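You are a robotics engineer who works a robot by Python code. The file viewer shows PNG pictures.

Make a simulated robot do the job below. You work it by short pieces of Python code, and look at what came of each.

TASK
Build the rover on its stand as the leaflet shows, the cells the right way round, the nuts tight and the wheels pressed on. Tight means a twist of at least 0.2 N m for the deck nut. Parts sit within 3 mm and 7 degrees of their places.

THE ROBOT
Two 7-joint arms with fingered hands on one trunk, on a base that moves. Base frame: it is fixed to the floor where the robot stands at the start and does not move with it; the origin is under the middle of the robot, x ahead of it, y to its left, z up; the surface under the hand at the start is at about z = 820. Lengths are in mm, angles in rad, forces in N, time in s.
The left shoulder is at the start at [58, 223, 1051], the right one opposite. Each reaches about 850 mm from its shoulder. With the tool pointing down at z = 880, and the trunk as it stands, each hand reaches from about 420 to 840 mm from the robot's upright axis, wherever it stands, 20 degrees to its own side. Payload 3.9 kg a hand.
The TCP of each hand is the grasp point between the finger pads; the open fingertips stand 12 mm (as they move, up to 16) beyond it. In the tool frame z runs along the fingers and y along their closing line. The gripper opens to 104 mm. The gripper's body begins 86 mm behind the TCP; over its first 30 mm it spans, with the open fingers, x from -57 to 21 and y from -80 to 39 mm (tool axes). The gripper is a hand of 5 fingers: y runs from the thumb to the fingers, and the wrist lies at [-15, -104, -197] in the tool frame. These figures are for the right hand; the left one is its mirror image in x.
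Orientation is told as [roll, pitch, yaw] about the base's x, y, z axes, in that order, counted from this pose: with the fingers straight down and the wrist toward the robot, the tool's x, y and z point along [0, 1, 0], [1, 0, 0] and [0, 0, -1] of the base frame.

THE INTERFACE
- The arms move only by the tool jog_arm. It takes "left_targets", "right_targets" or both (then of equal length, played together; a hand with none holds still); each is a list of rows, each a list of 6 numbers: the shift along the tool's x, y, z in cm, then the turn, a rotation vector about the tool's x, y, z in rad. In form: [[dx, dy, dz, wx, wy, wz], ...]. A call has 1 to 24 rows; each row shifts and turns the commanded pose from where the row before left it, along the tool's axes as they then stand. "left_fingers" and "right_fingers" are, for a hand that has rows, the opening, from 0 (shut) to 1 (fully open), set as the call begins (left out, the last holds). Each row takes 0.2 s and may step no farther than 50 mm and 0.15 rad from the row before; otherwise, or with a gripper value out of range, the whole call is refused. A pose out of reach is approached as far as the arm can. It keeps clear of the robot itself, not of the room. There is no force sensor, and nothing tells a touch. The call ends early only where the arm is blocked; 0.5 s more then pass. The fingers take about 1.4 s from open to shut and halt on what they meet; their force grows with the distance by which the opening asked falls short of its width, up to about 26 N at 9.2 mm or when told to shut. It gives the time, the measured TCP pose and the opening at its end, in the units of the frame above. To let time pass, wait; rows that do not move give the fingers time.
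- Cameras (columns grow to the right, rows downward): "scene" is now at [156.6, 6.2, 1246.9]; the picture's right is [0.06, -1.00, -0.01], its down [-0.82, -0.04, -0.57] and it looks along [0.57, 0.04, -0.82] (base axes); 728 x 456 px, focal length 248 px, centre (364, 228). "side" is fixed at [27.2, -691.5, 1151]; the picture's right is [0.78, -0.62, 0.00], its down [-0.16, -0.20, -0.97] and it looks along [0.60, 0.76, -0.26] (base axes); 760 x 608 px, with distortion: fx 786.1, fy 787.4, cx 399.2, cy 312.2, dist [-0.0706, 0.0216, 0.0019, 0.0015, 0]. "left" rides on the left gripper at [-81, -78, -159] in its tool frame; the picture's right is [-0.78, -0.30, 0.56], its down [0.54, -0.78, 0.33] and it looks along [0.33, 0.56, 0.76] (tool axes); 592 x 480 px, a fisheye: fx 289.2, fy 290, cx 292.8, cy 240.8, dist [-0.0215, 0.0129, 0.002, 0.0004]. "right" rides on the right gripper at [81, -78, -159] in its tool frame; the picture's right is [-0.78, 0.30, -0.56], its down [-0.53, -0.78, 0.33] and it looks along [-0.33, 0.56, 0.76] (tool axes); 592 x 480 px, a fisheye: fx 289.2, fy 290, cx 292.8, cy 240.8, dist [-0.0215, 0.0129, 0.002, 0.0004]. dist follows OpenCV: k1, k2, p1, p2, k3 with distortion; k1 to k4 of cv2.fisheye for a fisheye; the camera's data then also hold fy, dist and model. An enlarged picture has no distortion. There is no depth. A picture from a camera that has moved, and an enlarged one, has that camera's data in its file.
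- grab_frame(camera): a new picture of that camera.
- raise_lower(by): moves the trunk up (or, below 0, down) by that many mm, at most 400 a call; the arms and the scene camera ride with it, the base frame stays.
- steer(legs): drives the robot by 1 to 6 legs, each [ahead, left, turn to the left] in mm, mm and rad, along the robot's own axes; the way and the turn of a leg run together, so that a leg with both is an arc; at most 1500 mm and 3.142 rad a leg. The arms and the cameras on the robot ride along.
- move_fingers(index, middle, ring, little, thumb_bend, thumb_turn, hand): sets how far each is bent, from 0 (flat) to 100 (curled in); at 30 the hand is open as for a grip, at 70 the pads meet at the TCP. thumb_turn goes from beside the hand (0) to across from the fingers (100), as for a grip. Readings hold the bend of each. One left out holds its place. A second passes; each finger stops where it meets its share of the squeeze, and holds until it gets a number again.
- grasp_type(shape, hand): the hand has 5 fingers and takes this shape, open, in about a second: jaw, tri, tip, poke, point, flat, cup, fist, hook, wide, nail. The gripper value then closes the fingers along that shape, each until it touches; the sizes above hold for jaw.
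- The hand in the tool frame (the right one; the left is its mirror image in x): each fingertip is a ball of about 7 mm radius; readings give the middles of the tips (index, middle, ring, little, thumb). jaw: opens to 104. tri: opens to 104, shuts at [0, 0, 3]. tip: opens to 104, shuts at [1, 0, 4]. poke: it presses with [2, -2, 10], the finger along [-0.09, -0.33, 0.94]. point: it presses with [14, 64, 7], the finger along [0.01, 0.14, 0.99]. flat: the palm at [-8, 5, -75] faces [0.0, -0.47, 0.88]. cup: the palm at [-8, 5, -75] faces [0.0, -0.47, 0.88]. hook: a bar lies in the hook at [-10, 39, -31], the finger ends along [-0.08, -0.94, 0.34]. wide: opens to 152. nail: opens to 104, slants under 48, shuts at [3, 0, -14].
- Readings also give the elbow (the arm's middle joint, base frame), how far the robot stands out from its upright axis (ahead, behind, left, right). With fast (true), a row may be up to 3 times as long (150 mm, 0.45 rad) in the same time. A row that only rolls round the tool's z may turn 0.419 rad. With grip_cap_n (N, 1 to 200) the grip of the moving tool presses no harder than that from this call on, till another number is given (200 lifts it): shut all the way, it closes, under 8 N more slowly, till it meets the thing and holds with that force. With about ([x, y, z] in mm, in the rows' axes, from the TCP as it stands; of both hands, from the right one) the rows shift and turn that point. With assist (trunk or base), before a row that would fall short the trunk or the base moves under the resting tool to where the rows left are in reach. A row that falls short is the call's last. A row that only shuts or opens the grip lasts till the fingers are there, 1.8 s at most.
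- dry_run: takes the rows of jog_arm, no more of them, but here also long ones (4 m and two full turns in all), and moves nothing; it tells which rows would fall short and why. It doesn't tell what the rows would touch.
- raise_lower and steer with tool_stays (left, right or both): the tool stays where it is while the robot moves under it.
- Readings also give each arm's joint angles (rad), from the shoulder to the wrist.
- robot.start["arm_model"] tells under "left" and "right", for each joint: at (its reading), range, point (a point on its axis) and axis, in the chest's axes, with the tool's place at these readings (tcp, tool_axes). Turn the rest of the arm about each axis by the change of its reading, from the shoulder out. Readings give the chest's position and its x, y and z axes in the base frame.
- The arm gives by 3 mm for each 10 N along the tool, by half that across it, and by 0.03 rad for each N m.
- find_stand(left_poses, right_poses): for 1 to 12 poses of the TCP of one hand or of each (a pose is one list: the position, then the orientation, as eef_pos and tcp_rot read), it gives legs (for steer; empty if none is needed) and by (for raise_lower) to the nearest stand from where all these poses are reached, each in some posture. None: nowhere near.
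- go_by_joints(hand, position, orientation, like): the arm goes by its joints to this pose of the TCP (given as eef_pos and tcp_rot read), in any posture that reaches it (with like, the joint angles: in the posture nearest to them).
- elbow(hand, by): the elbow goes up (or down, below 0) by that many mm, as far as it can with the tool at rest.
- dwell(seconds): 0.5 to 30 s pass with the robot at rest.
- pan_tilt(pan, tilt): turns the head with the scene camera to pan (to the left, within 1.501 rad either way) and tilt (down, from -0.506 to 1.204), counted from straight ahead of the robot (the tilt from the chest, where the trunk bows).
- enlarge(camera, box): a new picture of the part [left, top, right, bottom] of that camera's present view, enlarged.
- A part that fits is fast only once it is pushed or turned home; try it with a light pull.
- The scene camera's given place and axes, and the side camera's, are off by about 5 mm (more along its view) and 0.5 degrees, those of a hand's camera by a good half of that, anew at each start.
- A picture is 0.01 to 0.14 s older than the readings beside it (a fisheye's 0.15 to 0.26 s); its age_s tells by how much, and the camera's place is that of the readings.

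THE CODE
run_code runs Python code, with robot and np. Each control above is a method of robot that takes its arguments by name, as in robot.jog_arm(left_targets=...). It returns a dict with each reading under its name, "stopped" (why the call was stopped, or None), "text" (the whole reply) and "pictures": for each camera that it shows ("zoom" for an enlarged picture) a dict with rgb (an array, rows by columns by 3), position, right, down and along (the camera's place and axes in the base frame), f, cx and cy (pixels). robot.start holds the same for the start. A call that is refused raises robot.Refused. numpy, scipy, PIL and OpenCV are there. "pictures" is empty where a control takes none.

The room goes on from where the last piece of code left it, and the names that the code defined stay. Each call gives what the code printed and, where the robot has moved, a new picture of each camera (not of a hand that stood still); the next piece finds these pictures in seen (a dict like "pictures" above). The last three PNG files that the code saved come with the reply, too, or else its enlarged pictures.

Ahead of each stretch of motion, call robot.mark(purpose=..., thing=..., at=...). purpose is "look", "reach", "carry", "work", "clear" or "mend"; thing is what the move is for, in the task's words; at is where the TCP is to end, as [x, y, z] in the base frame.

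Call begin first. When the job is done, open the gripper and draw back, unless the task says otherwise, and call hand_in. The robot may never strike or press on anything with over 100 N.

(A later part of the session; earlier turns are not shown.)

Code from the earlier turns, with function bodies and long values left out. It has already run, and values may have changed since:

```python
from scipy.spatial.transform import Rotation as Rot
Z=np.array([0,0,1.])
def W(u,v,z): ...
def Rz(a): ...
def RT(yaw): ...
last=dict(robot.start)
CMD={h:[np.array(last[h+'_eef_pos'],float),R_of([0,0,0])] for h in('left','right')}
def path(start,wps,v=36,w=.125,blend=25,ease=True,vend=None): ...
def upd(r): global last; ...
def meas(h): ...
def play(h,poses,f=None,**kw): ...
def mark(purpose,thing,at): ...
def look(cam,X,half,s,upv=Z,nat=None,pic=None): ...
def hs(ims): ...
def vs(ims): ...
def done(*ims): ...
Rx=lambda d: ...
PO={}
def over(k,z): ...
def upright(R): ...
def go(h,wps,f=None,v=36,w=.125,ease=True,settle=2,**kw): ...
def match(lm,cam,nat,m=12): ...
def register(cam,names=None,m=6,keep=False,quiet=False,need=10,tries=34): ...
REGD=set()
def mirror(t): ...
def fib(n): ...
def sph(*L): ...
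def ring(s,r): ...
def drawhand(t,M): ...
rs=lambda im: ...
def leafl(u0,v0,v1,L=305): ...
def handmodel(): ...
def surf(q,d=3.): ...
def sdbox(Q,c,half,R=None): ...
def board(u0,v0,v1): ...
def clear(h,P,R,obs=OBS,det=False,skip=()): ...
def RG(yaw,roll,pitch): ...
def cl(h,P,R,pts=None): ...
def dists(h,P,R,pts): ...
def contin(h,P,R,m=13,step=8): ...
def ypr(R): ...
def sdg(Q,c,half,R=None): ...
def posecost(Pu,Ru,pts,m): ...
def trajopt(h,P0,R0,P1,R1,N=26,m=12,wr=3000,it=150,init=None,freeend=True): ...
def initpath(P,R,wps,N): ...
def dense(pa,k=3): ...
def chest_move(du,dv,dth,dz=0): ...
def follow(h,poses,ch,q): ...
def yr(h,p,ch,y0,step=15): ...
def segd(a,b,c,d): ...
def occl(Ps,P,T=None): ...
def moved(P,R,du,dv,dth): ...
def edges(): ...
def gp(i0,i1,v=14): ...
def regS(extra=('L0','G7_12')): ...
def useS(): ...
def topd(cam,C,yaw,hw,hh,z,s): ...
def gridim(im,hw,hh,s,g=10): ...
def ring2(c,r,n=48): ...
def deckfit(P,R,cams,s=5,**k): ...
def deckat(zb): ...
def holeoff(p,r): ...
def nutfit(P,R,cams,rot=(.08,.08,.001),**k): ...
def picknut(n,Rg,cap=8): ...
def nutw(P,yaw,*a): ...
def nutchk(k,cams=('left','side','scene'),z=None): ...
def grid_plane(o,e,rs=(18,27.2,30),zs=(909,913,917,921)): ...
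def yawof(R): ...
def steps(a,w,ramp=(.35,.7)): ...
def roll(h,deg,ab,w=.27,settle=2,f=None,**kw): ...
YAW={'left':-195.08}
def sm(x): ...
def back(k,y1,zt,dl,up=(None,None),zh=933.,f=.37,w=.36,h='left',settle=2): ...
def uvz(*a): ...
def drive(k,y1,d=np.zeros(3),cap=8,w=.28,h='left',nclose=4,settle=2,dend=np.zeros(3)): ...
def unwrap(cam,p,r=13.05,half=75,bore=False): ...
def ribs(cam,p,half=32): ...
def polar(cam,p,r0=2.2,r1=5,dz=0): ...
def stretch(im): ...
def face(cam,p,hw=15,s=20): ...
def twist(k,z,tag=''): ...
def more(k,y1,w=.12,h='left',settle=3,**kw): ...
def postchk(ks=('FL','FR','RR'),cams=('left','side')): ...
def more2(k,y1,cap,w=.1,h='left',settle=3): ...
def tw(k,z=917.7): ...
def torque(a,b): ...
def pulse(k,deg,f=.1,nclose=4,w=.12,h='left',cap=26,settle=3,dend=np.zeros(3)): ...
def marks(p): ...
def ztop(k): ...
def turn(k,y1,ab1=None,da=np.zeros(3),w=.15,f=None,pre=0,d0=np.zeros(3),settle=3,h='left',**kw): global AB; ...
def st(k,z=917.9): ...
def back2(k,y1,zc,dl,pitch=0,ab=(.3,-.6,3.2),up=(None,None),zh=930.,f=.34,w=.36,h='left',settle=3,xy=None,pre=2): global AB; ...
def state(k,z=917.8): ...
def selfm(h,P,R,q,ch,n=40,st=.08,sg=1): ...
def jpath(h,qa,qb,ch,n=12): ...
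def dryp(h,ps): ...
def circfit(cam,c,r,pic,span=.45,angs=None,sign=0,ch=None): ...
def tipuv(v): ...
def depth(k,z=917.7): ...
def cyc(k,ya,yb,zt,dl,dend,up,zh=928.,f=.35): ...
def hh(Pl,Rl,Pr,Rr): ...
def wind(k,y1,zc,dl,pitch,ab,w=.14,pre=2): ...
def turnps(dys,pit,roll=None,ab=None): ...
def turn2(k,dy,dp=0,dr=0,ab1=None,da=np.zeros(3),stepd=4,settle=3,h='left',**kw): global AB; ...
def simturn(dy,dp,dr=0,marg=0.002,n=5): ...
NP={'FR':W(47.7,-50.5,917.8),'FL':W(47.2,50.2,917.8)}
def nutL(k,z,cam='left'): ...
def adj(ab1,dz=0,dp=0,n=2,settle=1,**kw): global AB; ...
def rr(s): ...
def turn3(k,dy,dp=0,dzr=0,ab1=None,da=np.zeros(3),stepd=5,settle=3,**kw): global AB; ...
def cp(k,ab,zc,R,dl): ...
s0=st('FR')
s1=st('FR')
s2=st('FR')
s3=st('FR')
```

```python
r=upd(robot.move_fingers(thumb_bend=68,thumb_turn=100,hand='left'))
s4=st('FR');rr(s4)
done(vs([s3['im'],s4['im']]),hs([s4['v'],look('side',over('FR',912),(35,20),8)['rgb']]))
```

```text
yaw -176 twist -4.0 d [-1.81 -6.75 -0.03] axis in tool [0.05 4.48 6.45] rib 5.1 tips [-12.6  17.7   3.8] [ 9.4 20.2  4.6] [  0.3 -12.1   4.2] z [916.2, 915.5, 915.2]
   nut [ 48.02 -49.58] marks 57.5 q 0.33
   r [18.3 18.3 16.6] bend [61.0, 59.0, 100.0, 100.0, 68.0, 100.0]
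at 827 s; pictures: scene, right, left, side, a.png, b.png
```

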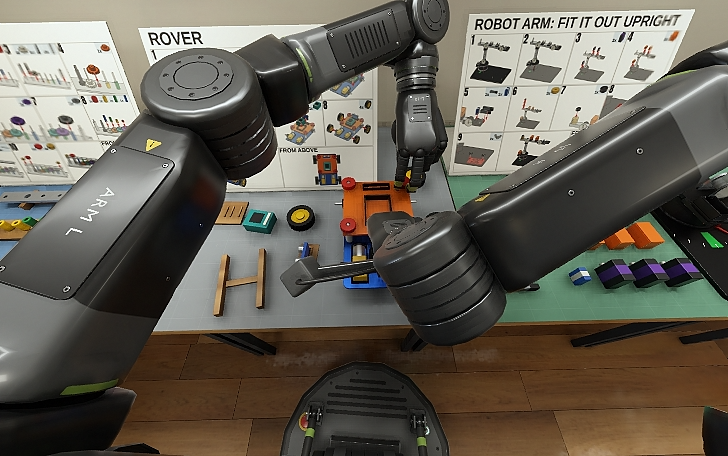

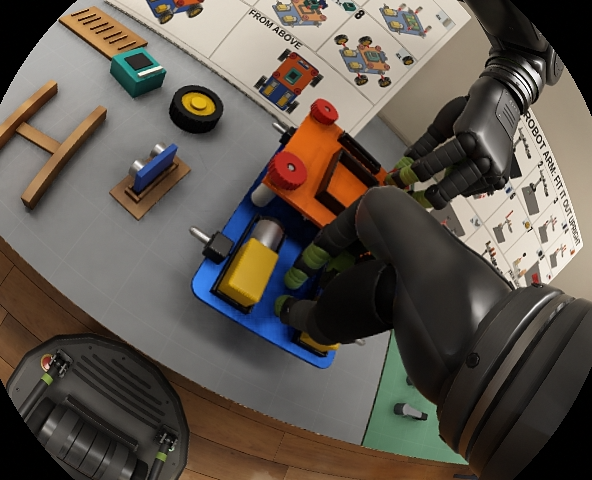

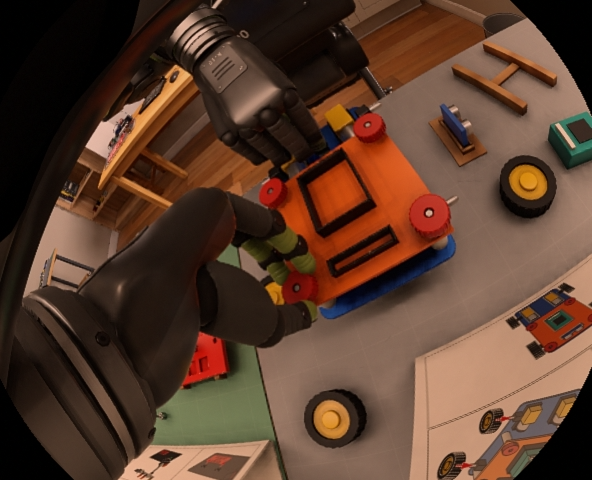

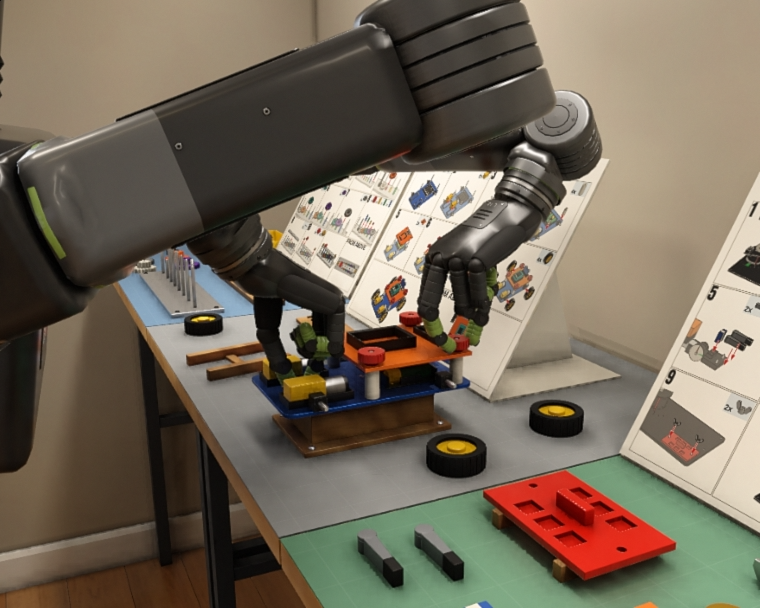

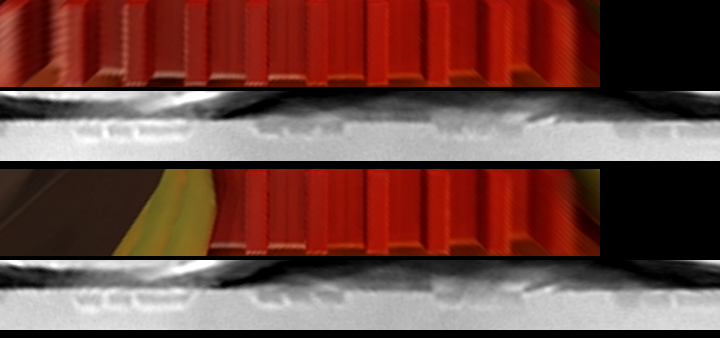

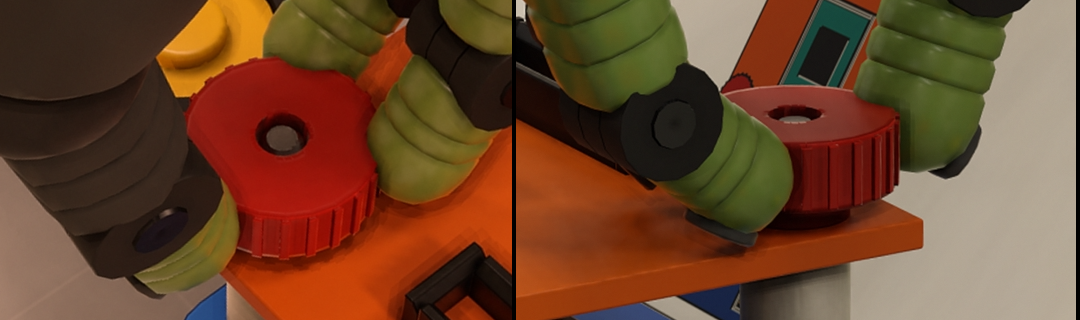

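```python
turn2('FR',22,0,ab1=(2.8,6.0,3.2),stepd=11,settle=0,fast=True)
tw0=Rot.from_matrix(meas('left')[1]@CMD['left'][1].T).as_rotvec()[2]
s5=st('FR');rr(s5)
done(vs([s4['im'],s5['im']]),hs([s5['v'],look('side',over('FR',912),(35,20),8)['rgb']]))
```

```text
t: 828.3
left_eef_pos: [549.1, -134.5, 919.0]
left_tcp_rot: [0.002, -0.021, 2.718]
left_width: 15.9
left_shape: fingers
left_bend: [60.0, 59.0, 100.0, 100.0, 69.0, 100.0]
left_fingertips: [[-12.8, 18.2, 3.9], [9.4, 20.2, 4.6], [25.6, -4.4, -65.2], [37.0, -4.6, -71.5], [-2.6, -11.2, 4.4]]
left_joint angles: [2.07, -0.328, -2.36, 0.548, 2.869, -2.007, -2.532]
left_elbow: [461.4, 52.5, 1137.1]
left hand out of reach, approached as far as the arm can: row 2 (row 2: joint 5, 6 at its end (1 is at the shoulder); short by 1.0 mm and 0.105 rad)
right_eef_pos: [407.3, -53.1, 881.4]
right_tcp_rot: [0.007, -0.01, -0.144]
right_width: 11.1
right_shape: tip
right_bend: [67.0, 93.0, 95.0, 96.0, 66.0, 100.0]
right_fingertips: [[1.1, 10.6, 4.1], [-8.6, -3.6, -47.3], [-24.1, -7.0, -55.1], [-36.4, -7.5, -62.2], [-0.2, -11.6, 2.6]]
right_joint angles: [2.128, 0.307, -1.744, 2.463, 1.164, -1.529, 2.054]
right_elbow: [344.5, -338.6, 1167.0]
left joints allow a turn about the tool's z of: [0.0, -2.443]
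trunk travel left (down, up): [-175.0, 216.0]
robot x, y, heading: [95.2, 57.9, -0.296]
stands out: [659.0, 424.0, 291.0, 378.0]
chest position: [112.9, 47.9, 1057.9]
chest axes: [[0.9431, -0.2873, -0.1672], [0.2917, 0.9565, 0.0018], [0.1595, -0.0504, 0.9859]]
head pan, tilt: [0.058, 0.798]
left t 828.3 cmd [ 55.02 -46.51 919.69] meas-cmd [-2.89 -4.17 -0.69] rot(mrad) [ -1.    3.9 102.8] w 15.9 q [ 2.07 -0.33 -2.36  0.55  2.87 -2.01 -2.53]
yaw -198 twist 105.0 d [-1.3  -4.67  0.42] axis in tool [-0.36  5.89  6.92] rib 4.5 tips [-12.8  18.2   3.9] [ 9.4 20.2  4.6] [ -2.6 -11.2   4.4] z [916.5, 915.9, 915.5]
   nut [ 47.92 -49.59] marks 54.1 q 0.18
   r [17.5 17.3 17.3] bend [60.0, 59.0, 100.0, 100.0, 69.0, 100.0]
at 828 s; pictures: scene, right, left, side, a.png, b.png
```

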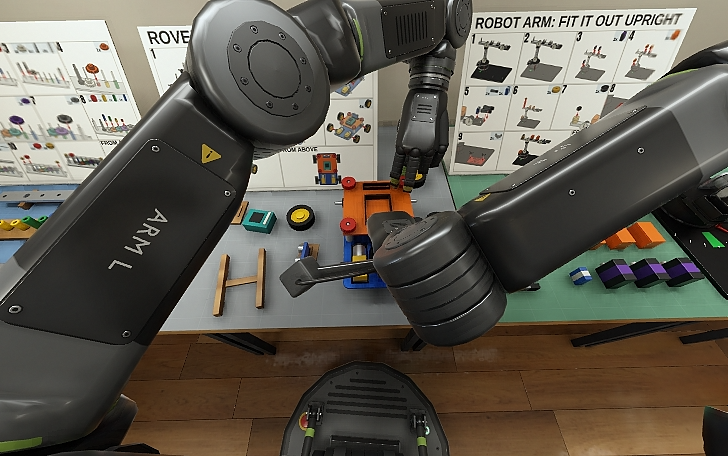

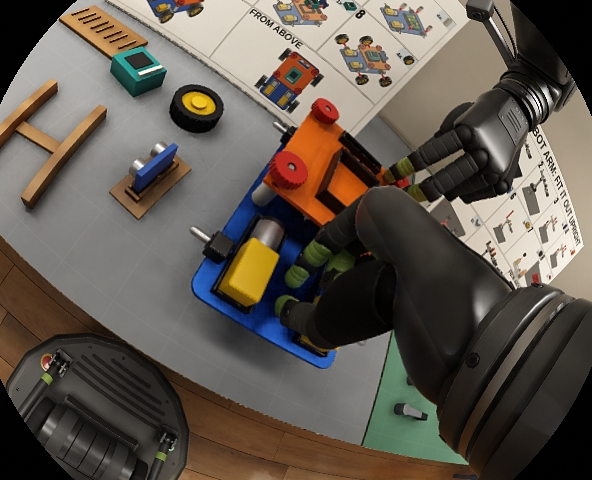

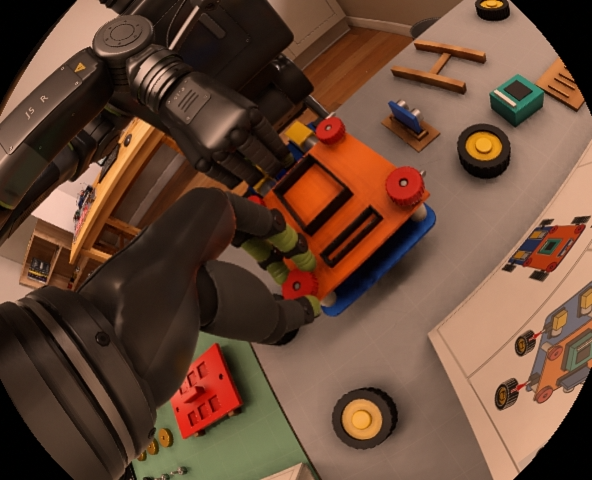

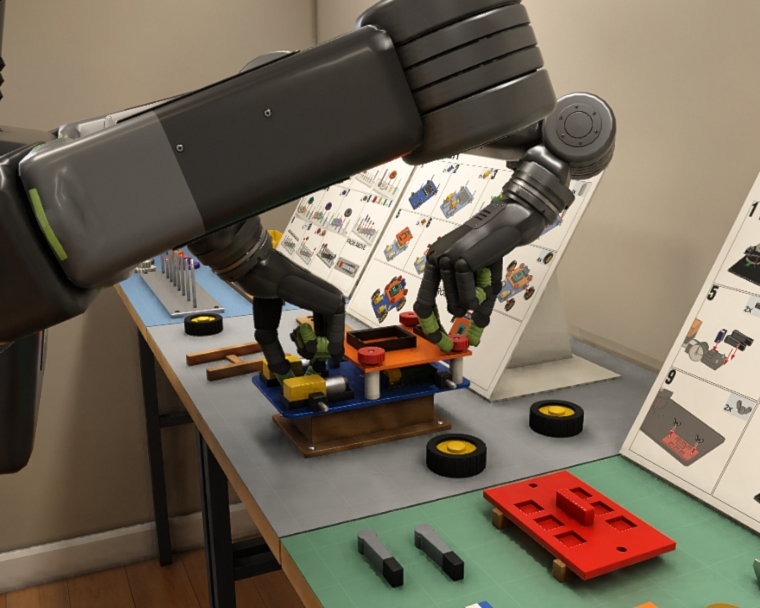

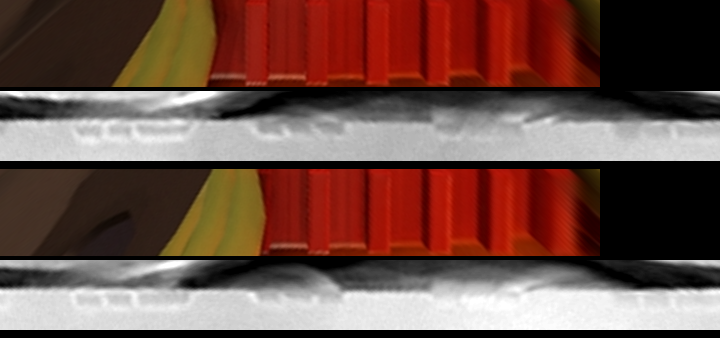

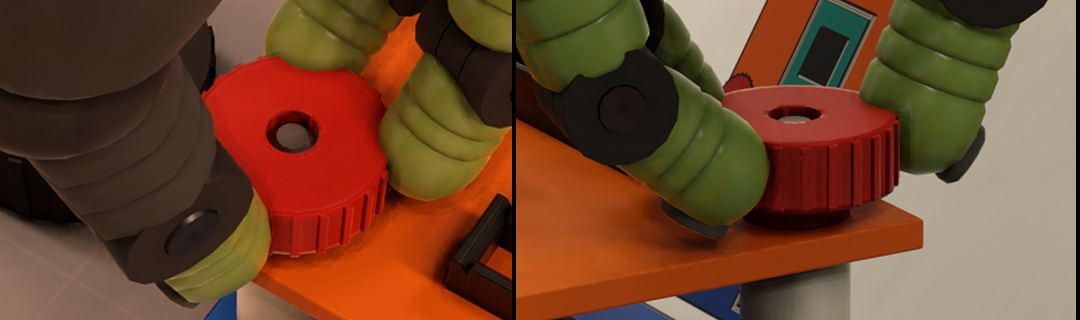

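```python
r=upd(robot.move_fingers(index=54,middle=54,thumb_bend=56,hand='left'))
s6=st('FR');rr(s6);torque(s5,s6);print(np.array(last['left_joint angles'])-s5['q'],s5['m'][0]-s6['m'][0],1000*Rot.from_matrix(s5['m'][1]@s6['m'][1].T).as_rotvec(),1000*Rot.from_matrix(s5['R']@s6['R'].T).as_rotvec())
d=depth('FR')
done(vs([s5['im'],s6['im']]),hs([s6['v'],d]))
```

```text
yaw -198 twist 104.2 d [-0.51 -2.82  0.91] axis in tool [1.68 6.38 7.4 ] rib 2.9 tips [-7.7 28.   4.1] [10.8 26.9  4.8] [ -0.5 -25.8   2.9] z [917.0, 916.2, 917.3]
   nut [ 47.81 -49.6 ] marks 61.4 q 0.21
   r [23.5 22.4 32.3] bend [54.0, 54.0, 100.0, 100.0, 55.0, 100.0]
springback 0.8 mrad, side force [ -5.3 -12.3] torque -0.052
[ 0.  0. -0. -0. -0. -0. -0.] [ 0.2 -0.9 -0.8] [-3.23  2.56  1.08] [-2.22  3.3   0.84]
FR depth 0.878 cross 0.004  r 3.38 1.99 e 0.011 0.013 tan 0.75
at 830 s; pictures: scene, right, left, side, a.png, b.png
```

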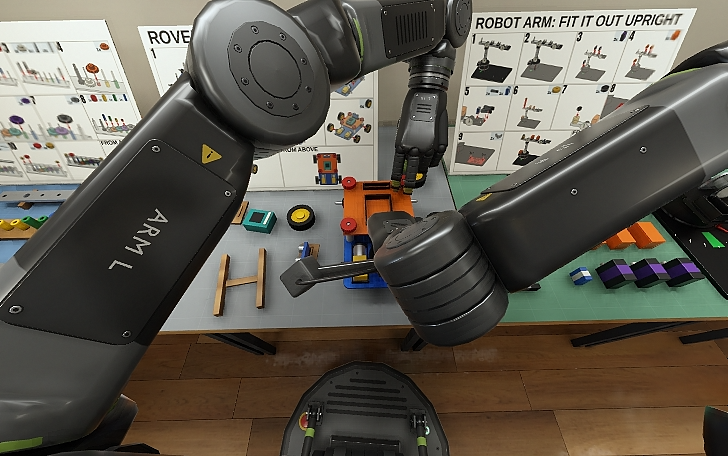

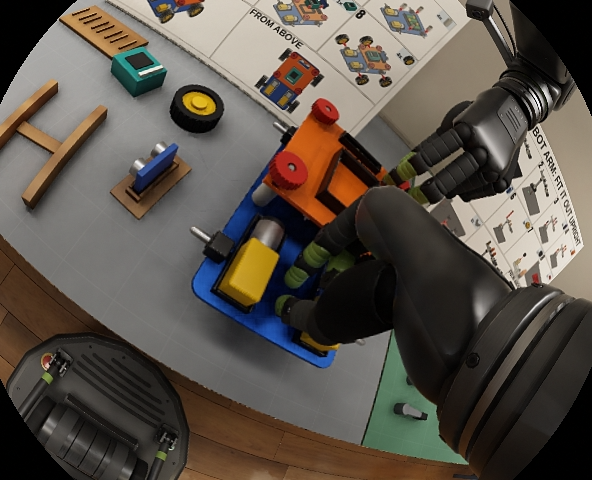

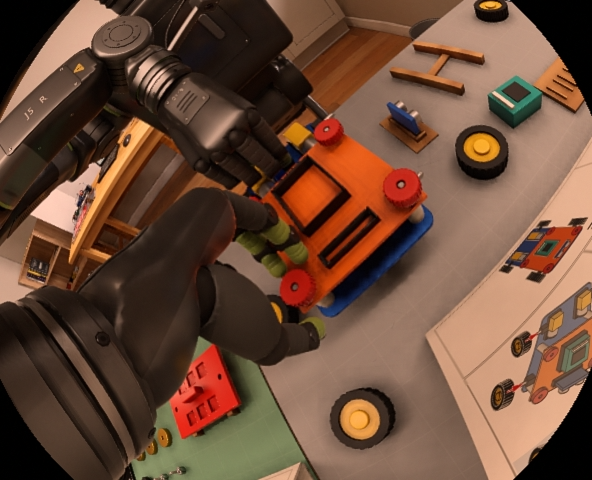

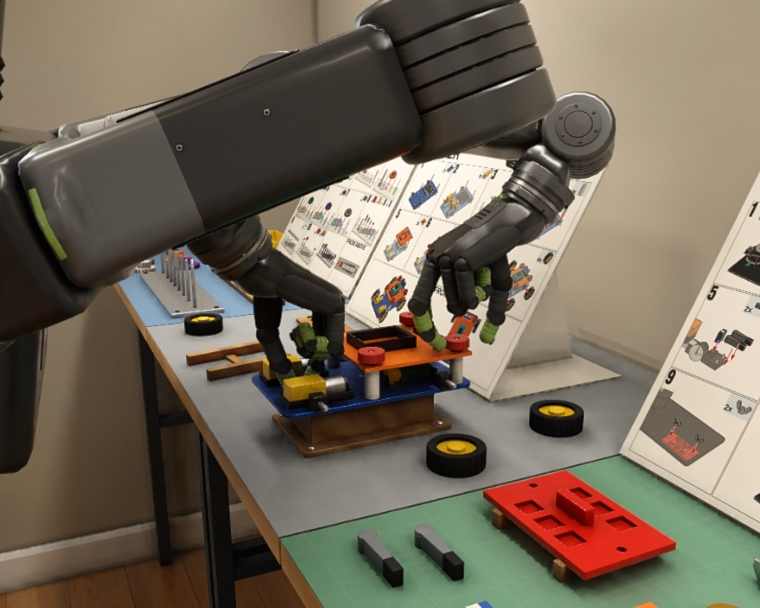

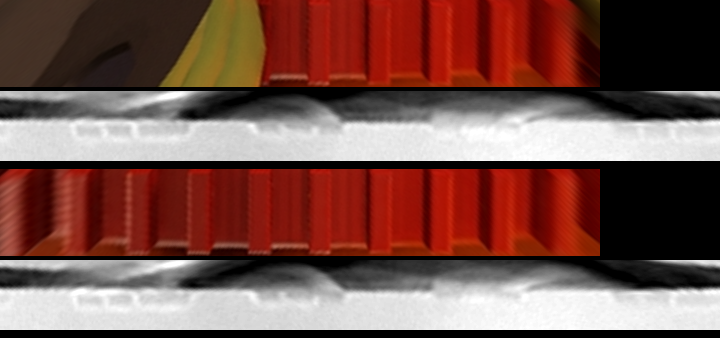

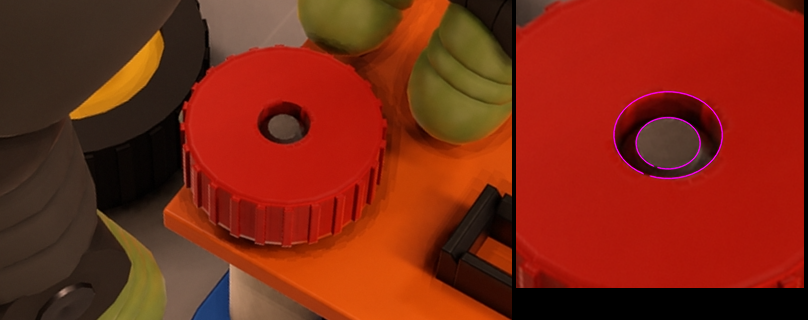

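```python
c0,R0=CMD['left'];R0=Rz(.105)@R0;CMD['left']=[c0,R0];YAW['left']=-192
NP['FL']=W(47.8,50.8,917.8);PO['FL']=NP['FL'][:2].copy() if len(PO['FL'])==2 else NP['FL'].copy()
dl=uvz(-.3,-2.3,.5);R1=RT(-152)@Rx(-2.5)
g=cp('FL',(2.2,-2,3.2),915.4,R1,dl)
ps=path(CMD['left'],[(c0+14*Z+3*R0[:,1],Rz(.1)@R0,8),(g+17*Z,R1,30)])
print(dryp('left',ps),[hh(p,R,*meas('right'))[0] for p,R in ps])
mark('reach','deck nut, front left',over('FL',919))
play('left',ps+[ps[-1]]);YAW['left']=-152
r=upd(robot.move_fingers(index=61,middle=61,thumb_bend=55,hand='left'))
s0=st('FL');rr(s0);d=depth('FL')
done(s0['im'],hs([look('left',over('FL',912),(35,25),7)['rgb'],d]))
```

```text
every row is in reach [np.float64(80.4), np.float64(78.9), np.float64(77.0), np.float64(74.3), np.float64(72.2), np.float64(73.1), np.float64(75.0), np.float64(77.8), np.float64(79.2)]
left t 832.2 cmd [ 45.43  54.17 935.18] meas-cmd [-1.21 -3.95 -1.48] rot(mrad) [-0.6  1.2 -5.9] w 39.3 q [ 2.07  0.33 -1.91  1.22  2.62 -1.61 -1.77]
yaw -152 twist -3.4 d [ 1.33 -3.07  0.34] axis in tool [ 0.74 -1.38 22.19] rib 14.4 tips [-6.5 19.2  3.5] [12.7 19.   3.8] [ -0.2 -26.1   2.4] z [932.9, 932.6, 931.9]
   nut [47.42 50.65] marks 10.3 q 0.54
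   r [21.  22.9 25.6] bend [61.0, 61.0, 100.0, 100.0, 56.0, 100.0]
FL depth 0.888 cross 0.003  r 3.38 1.99 e 0.011 0.008 tan 0.68
at 833 s; pictures: scene, left, side, a.png, b.png
```

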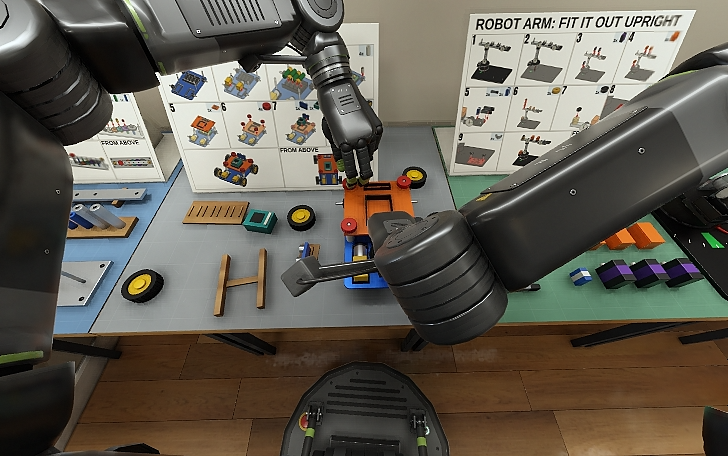

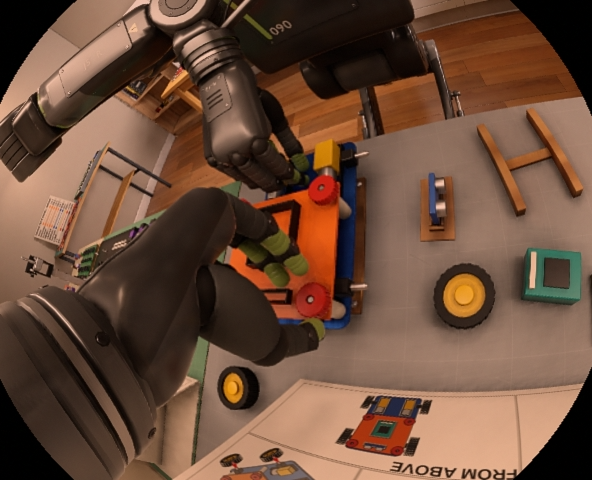

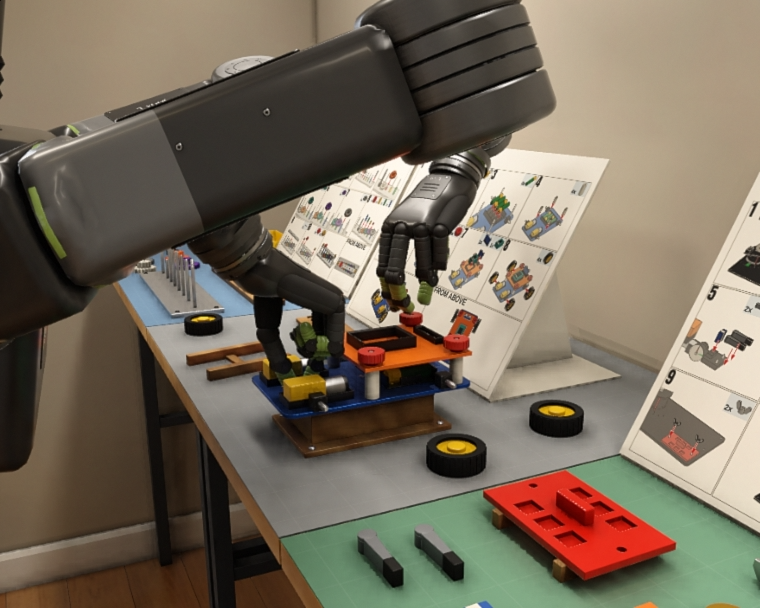

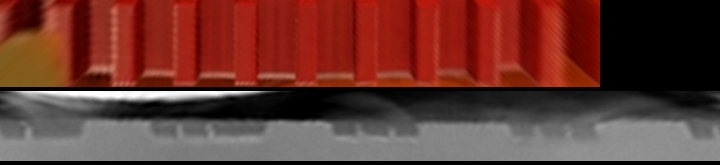

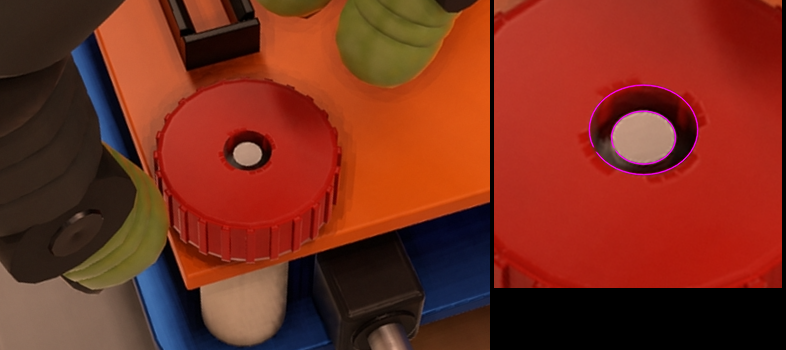

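```python
NP['FL']=s0['p'].copy();PO['FL']=NP['FL'][:2].copy() if len(PO['FL'])==2 else NP['FL'].copy()
c0,R0=CMD['left'];g=c0-R0[:,0]*(2.6-s0['a'][0])-R0[:,1]*(-1.6-(s0['a'][1]+16.6*np.sin(np.radians(2.5))));g[2]=918.9-.1
mark('work','deck nut, front left',over('FL',919))
go('left',[(g+8*Z,R0,6),(g,R0,4)],settle=2)
s0=st('FL');rr(s0);AB=s0['a'].copy()
if abs(AB[0]-2.6)<1.5 and abs(AB[1]+1.3)<1.5 and abs(s0['P'][2]-919)<.9:
    r=upd(robot.move_fingers(index=66,middle=66,thumb_bend=66,hand='left'))
    s1=st('FL');rr(s1);torque(s1,s0)
    done(vs([s0['im'],s1['im']]),hs([s1['v'],look('side',over('FL',912),(35,20),8)['rgb']]))
else: done(s0['v'])
```

```text
left t 834.7 cmd [ 43.72  55.37 918.8 ] meas-cmd [-3.38 -1.9   0.  ] rot(mrad) [-0.6  1.2 -5.9] w 31.3 q [ 1.98  0.36 -1.8   1.26  2.52 -1.61 -1.71]
yaw -152 twist -3.0 d [ 0.14 -2.34  0.86] axis in tool [ 3.78 -2.33  6.26] rib 11.9 tips [-6.5 19.2  3.5] [12.7 19.   3.8] [ -0.2 -26.1   2.4] z [917.0, 916.7, 916.1]
   nut [47.43 50.64] marks 9.5 q 0.41
   r [23.7 23.  24.3] bend [61.0, 61.0, 100.0, 100.0, 56.0, 100.0]
yaw -152 twist -2.1 d [ 1.38 -1.58  1.24] axis in tool [ 4.03 -0.8   6.71] rib 3.5 tips [-5.7 13.   3.8] [11.  14.2  4.8] [  0.8 -17.6   4.9] z [916.8, 915.8, 914.4]
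   nut [47.44 50.48] marks 8.1 q 0.42
   r [16.8 16.5 17.2] bend [65.0, 63.0, 100.0, 100.0, 67.0, 100.0]
springback 0.9 mrad, side force [8.3 5.1] torque -0.009
at 836 s; pictures: scene, left, side, a.png, b.png
```

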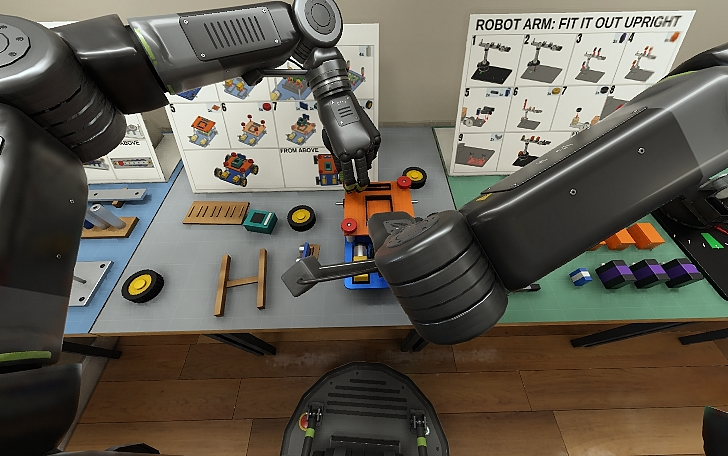

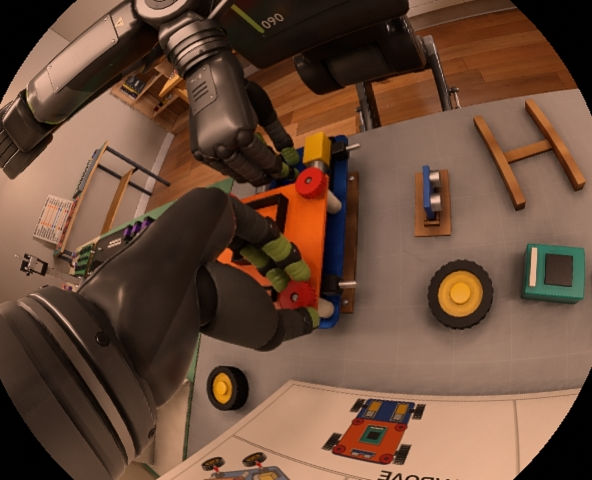

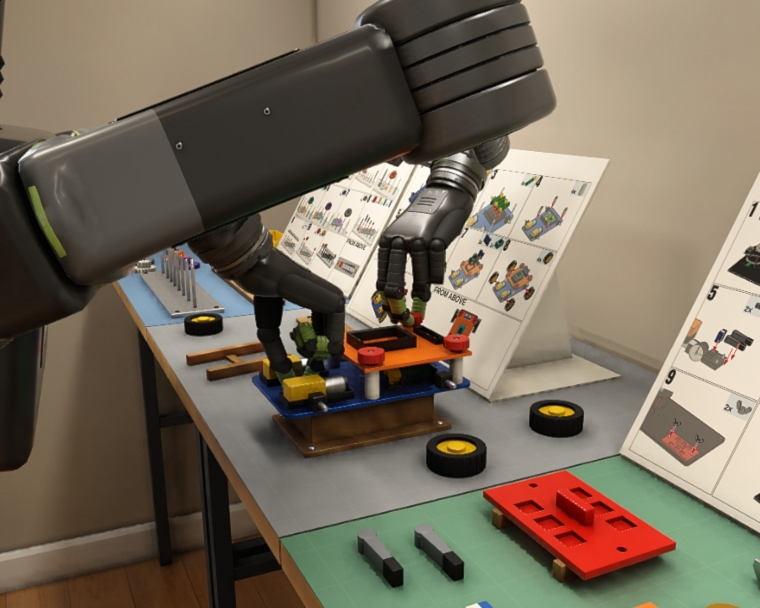

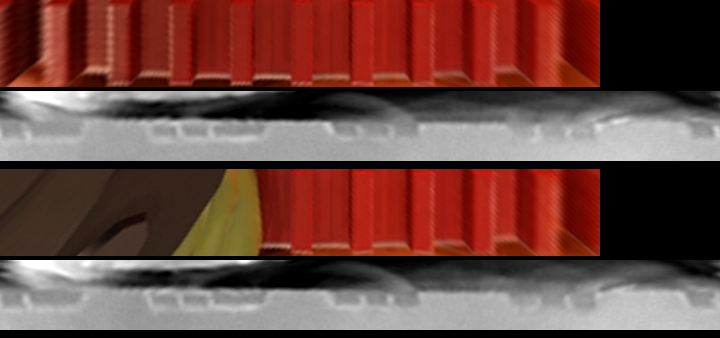

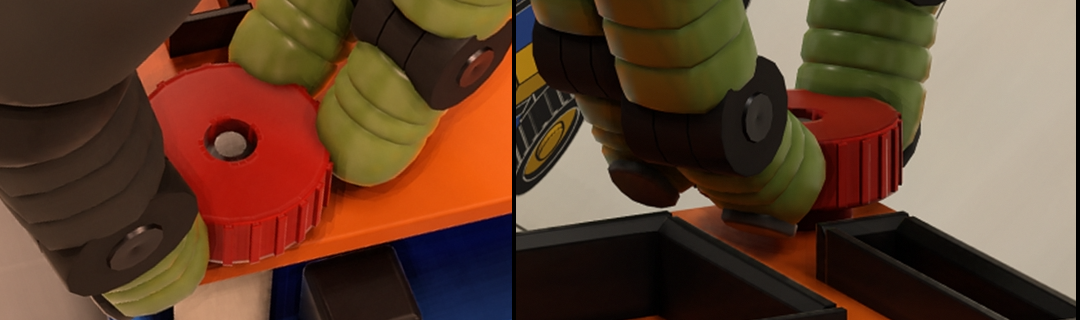

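```python
turn2('FL',20,0,ab1=(2.8,-.6,AB[2]),stepd=6.7,da=-.8*Z,settle=0)
s2=st('FL');rr(s2)
done(vs([s1['im'],s2['im']]),hs([s2['v'],look('side',over('FL',912),(35,20),8)['rgb']]))
```

```text
left t 837.2 cmd [ 46.59  55.72 917.92] meas-cmd [-2.49 -2.15  0.58] rot(mrad) [-3.  -0.  -4.9] w 16.7 q [ 1.95  0.24 -1.76  1.12  2.44 -1.85 -1.98]
yaw -172 twist -3.1 d [-0.59 -3.26  1.66] axis in tool [ 2.27 -1.44  6.23] rib 4.5 tips [-6.5 13.9  5. ] [11.  14.2  4.8] [  0.4 -16.8   3. ] z [915.2, 915.5, 915.8]
   nut [47.46 50.34] marks 2.2 q 0.49
   r [17.6 17.8 15.6] bend [64.0, 63.0, 100.0, 100.0, 63.0, 100.0]
at 837 s; pictures: scene, right, left, side, a.png, b.png
```

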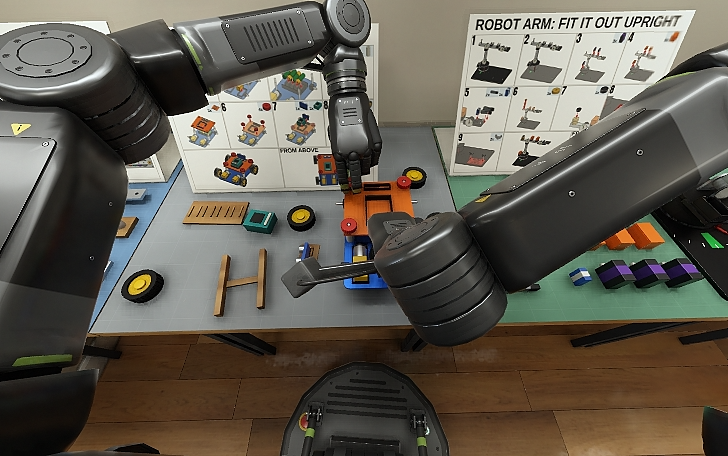

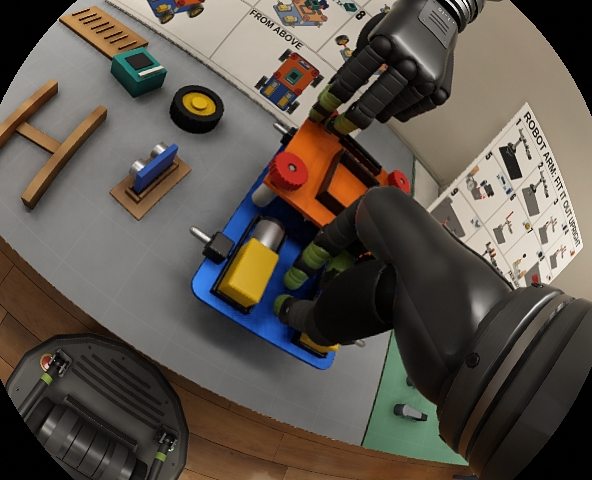

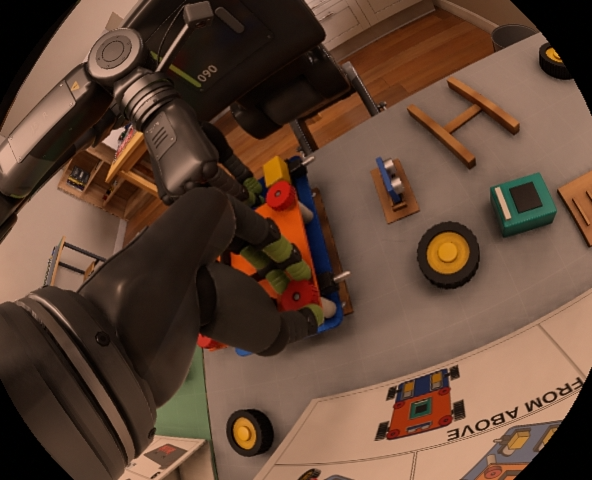

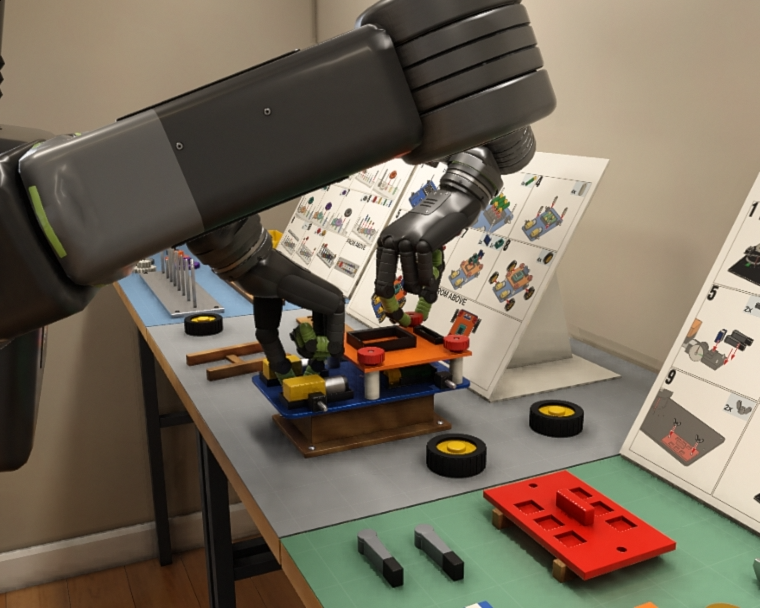

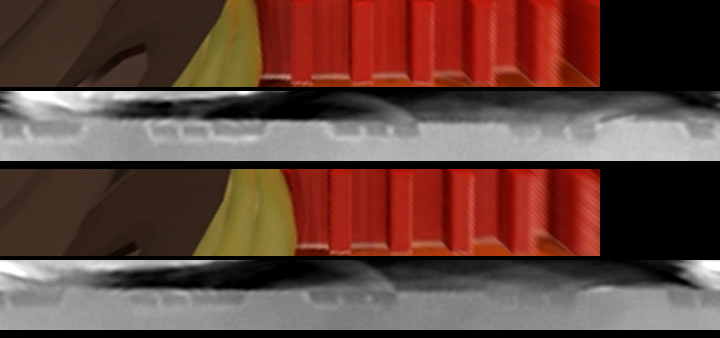

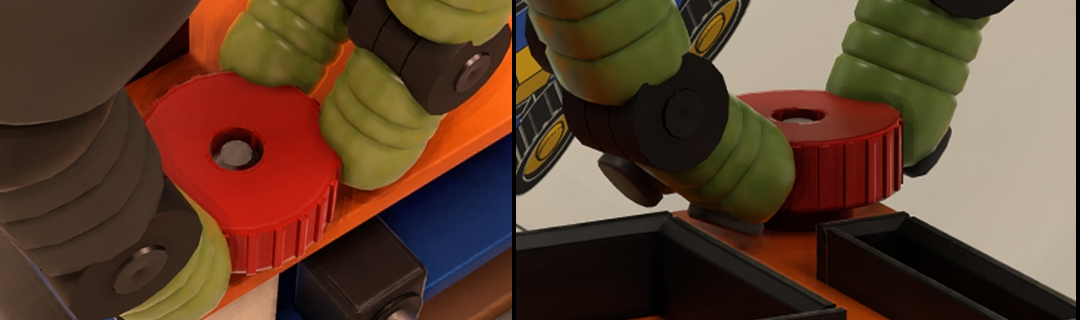

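```python
simturn(40,2.0,n=2)
simturn(40,2.0,n=8)
done()
```

```text
-192.0 0.1 [ 1.95  0.15 -1.75  1.07  2.32 -2.01 -2.26]
   -212.0 0.2 [ 2.06  0.06 -1.94  1.1   2.33 -2.01 -2.63]
every row is in reach
   -177.0 0.1 [ 1.92  0.22 -1.71  1.1   2.38 -1.91 -2.03]
   -182.0 0.1 [ 1.91  0.19 -1.68  1.09  2.34 -1.96 -2.09]
   -187.0 0.1 [ 1.9   0.17 -1.67  1.08  2.3  -2.   -2.16]
   -192.0 0.1 [ 1.95  0.15 -1.75  1.07  2.32 -2.01 -2.26]
   -197.0 0.1 [ 1.98  0.12 -1.82  1.07  2.34 -2.01 -2.36]
   -202.0 0.1 [ 2.02  0.1  -1.87  1.08  2.35 -2.01 -2.46]
   -207.0 0.1 [ 2.04  0.08 -1.91  1.09  2.34 -2.01 -2.55]
   -212.0 0.1 [ 2.06  0.06 -1.94  1.1   2.33 -2.01 -2.63]
every row is in reach
at 837 s; pictures: scene, side, a.png
```

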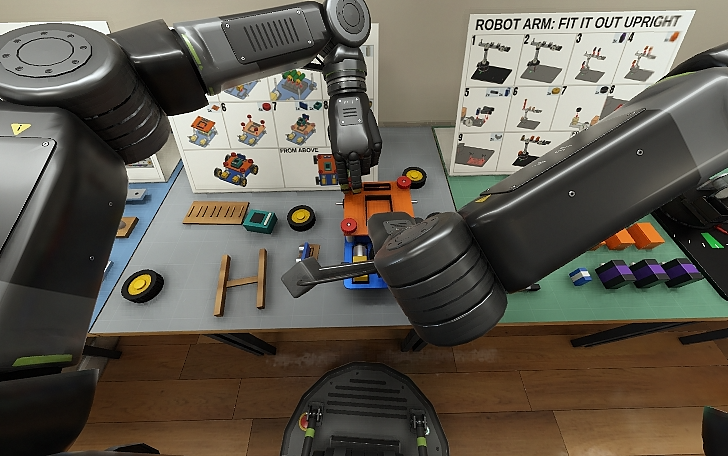

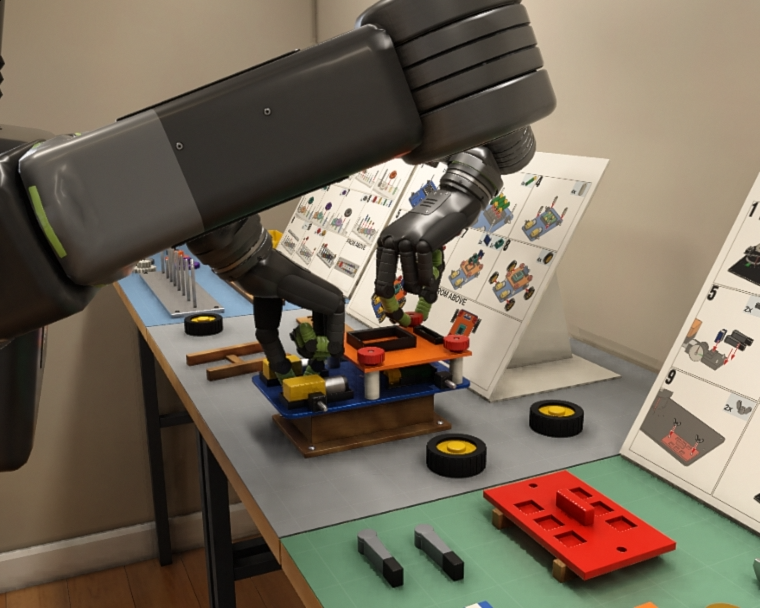

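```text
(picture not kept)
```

```python
p,R=turnps([40],[2.])[0];dd=hh(p,R,*meas('right'));print(dd,clear('left',p,R,skip=('table',)))
if dd[0]>30:
    turn2('FL',40,2.0,stepd=20,settle=0,fast=True)
    s3=st('FL');rr(s3)
    done(vs([s2['im'],s3['im']]),hs([s3['v'],look('side',over('FL',912),(35,20),8)['rgb']]))
```

```text
(np.float64(71.8), 'curl', 'index') 65.0
left t 838.1 cmd [ 48.33  55.66 917.91] meas-cmd [-1.48 -2.93  0.29] rot(mrad) [-0.8  4.4  0.1] w 17.3 q [ 2.05  0.07 -1.92  1.09  2.31 -2.02 -2.62]
yaw -212 twist 15.3 d [ 0.27 -2.5   1.43] axis in tool [ 3.14 -0.86  6.03] rib 7.7 tips [-5.9 14.8  4.5] [11.8 13.2  5.5] [ -2.4 -17.8   4.7] z [915.0, 913.9, 914.5]
   nut [47.67 50.05] marks 57.2 q 0.29
   r [18.1 16.5 17.8] bend [64.0, 64.0, 100.0, 100.0, 67.0, 100.0]
at 838 s; pictures: scene, right, left, side, a.png, b.png
```

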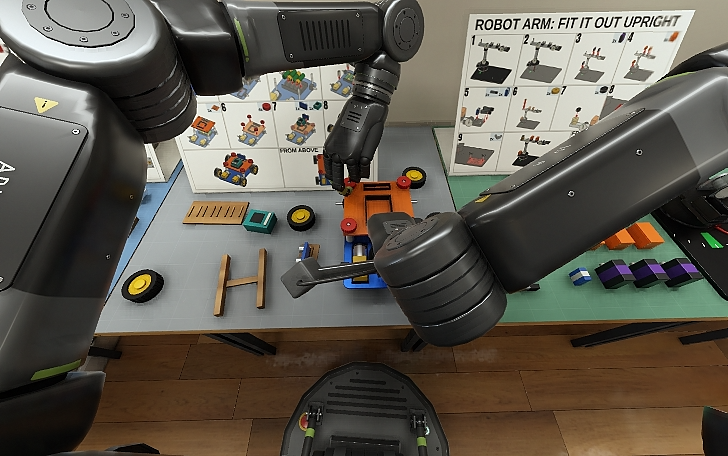

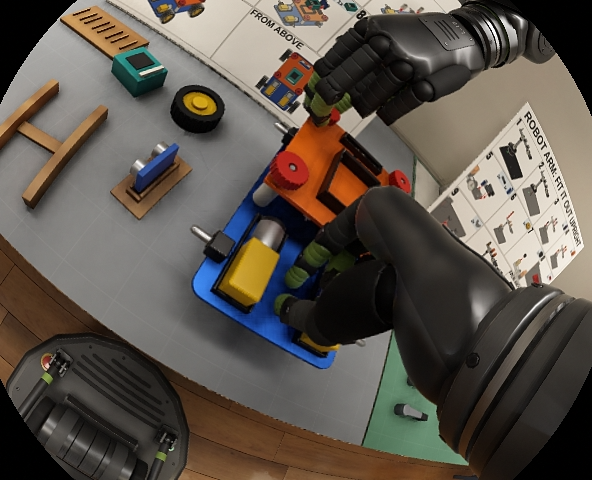

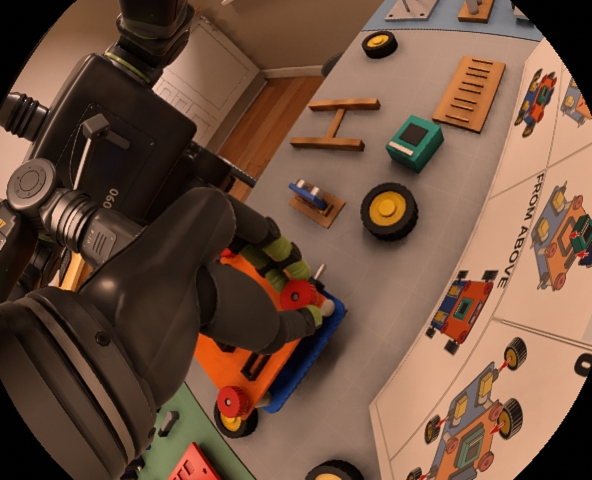

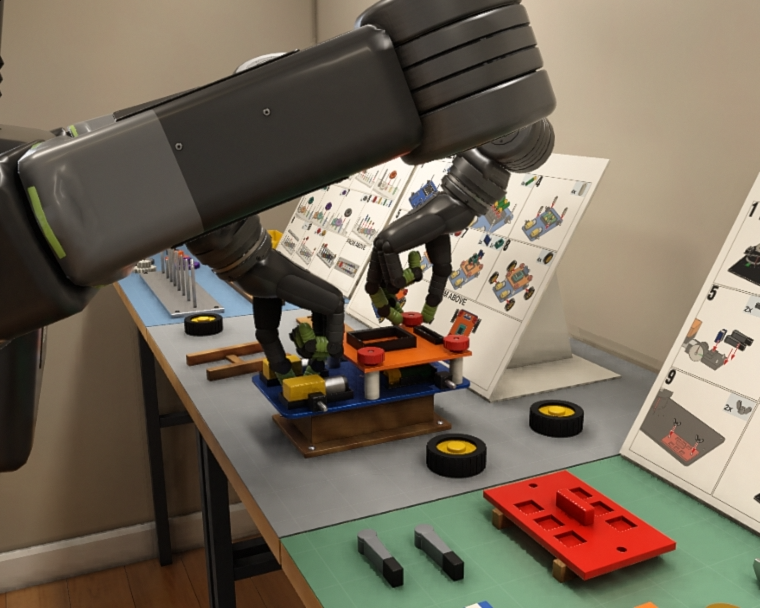

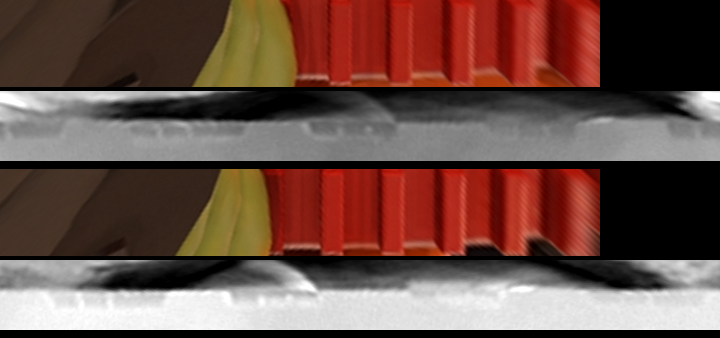

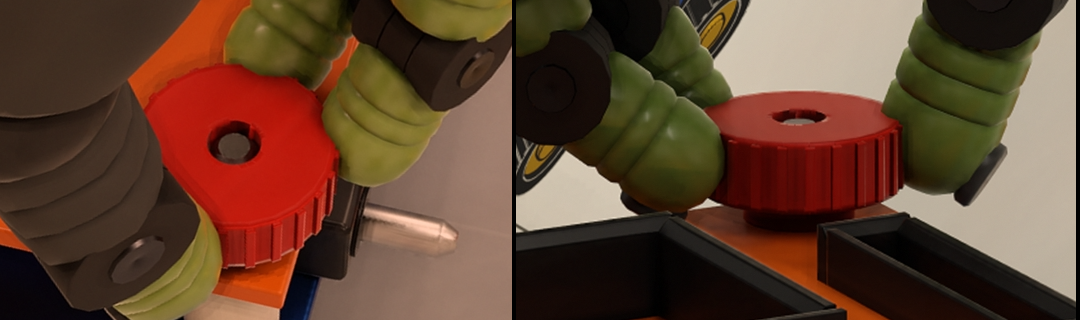

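```python
def tw(): return 1000*Rot.from_matrix(meas('left')[1]@CMD['left'][1].T).as_rotvec()[2]
r=robot.grab_frame(camera='left');print(r['t'] if 't' in r else r['text'][:200]);upd(r)
REGD.clear();s4=st('FL');rr(s4);print(tw())
r=upd(robot.move_fingers(index=61,middle=61,thumb_bend=55,hand='left'))
s5=st('FL');rr(s5);torque(s4,s5);print(tw());d=depth('FL')
done(vs([s3['im'],s4['im'],s5['im']]),hs([s5['v'],d]))
```

```text
taken
yaw -212 twist 14.9 d [ 0.26 -2.47  1.44] axis in tool [ 3.15 -0.86  6.04] rib 7.7 tips [-5.9 14.8  4.5] [11.8 13.2  5.5] [ -2.4 -17.8   4.7] z [915.0, 914.0, 914.5]
   nut [47.64 50.08] marks 56.6 q 0.29
   r [18.1 16.5 17.8] bend [64.0, 64.0, 100.0, 100.0, 67.0, 100.0]
0.13013757309153406
yaw -212 twist -0.9 d [ 0.28 -2.37  0.28] axis in tool [ 3.2  -0.94  4.88] rib 8.0 tips [-5.9 18.9  4.5] [10.8 18.8  3.9] [  0.5 -27.9   3.1] z [913.9, 914.5, 914.7]
   nut [47.64 50.11] marks 49.4 q 0.17
   r [21.8 21.1 27.1] bend [61.0, 61.0, 100.0, 100.0, 56.0, 100.0]
springback 15.8 mrad, side force [-0.1 -0.6] torque 0.526
-1.879221929061828
FL depth 0.754 cross -0.013  r 3.37 1.98 e 0.020 0.009 tan 0.73
at 839 s; pictures: scene, left, side, a.png, b.png
```

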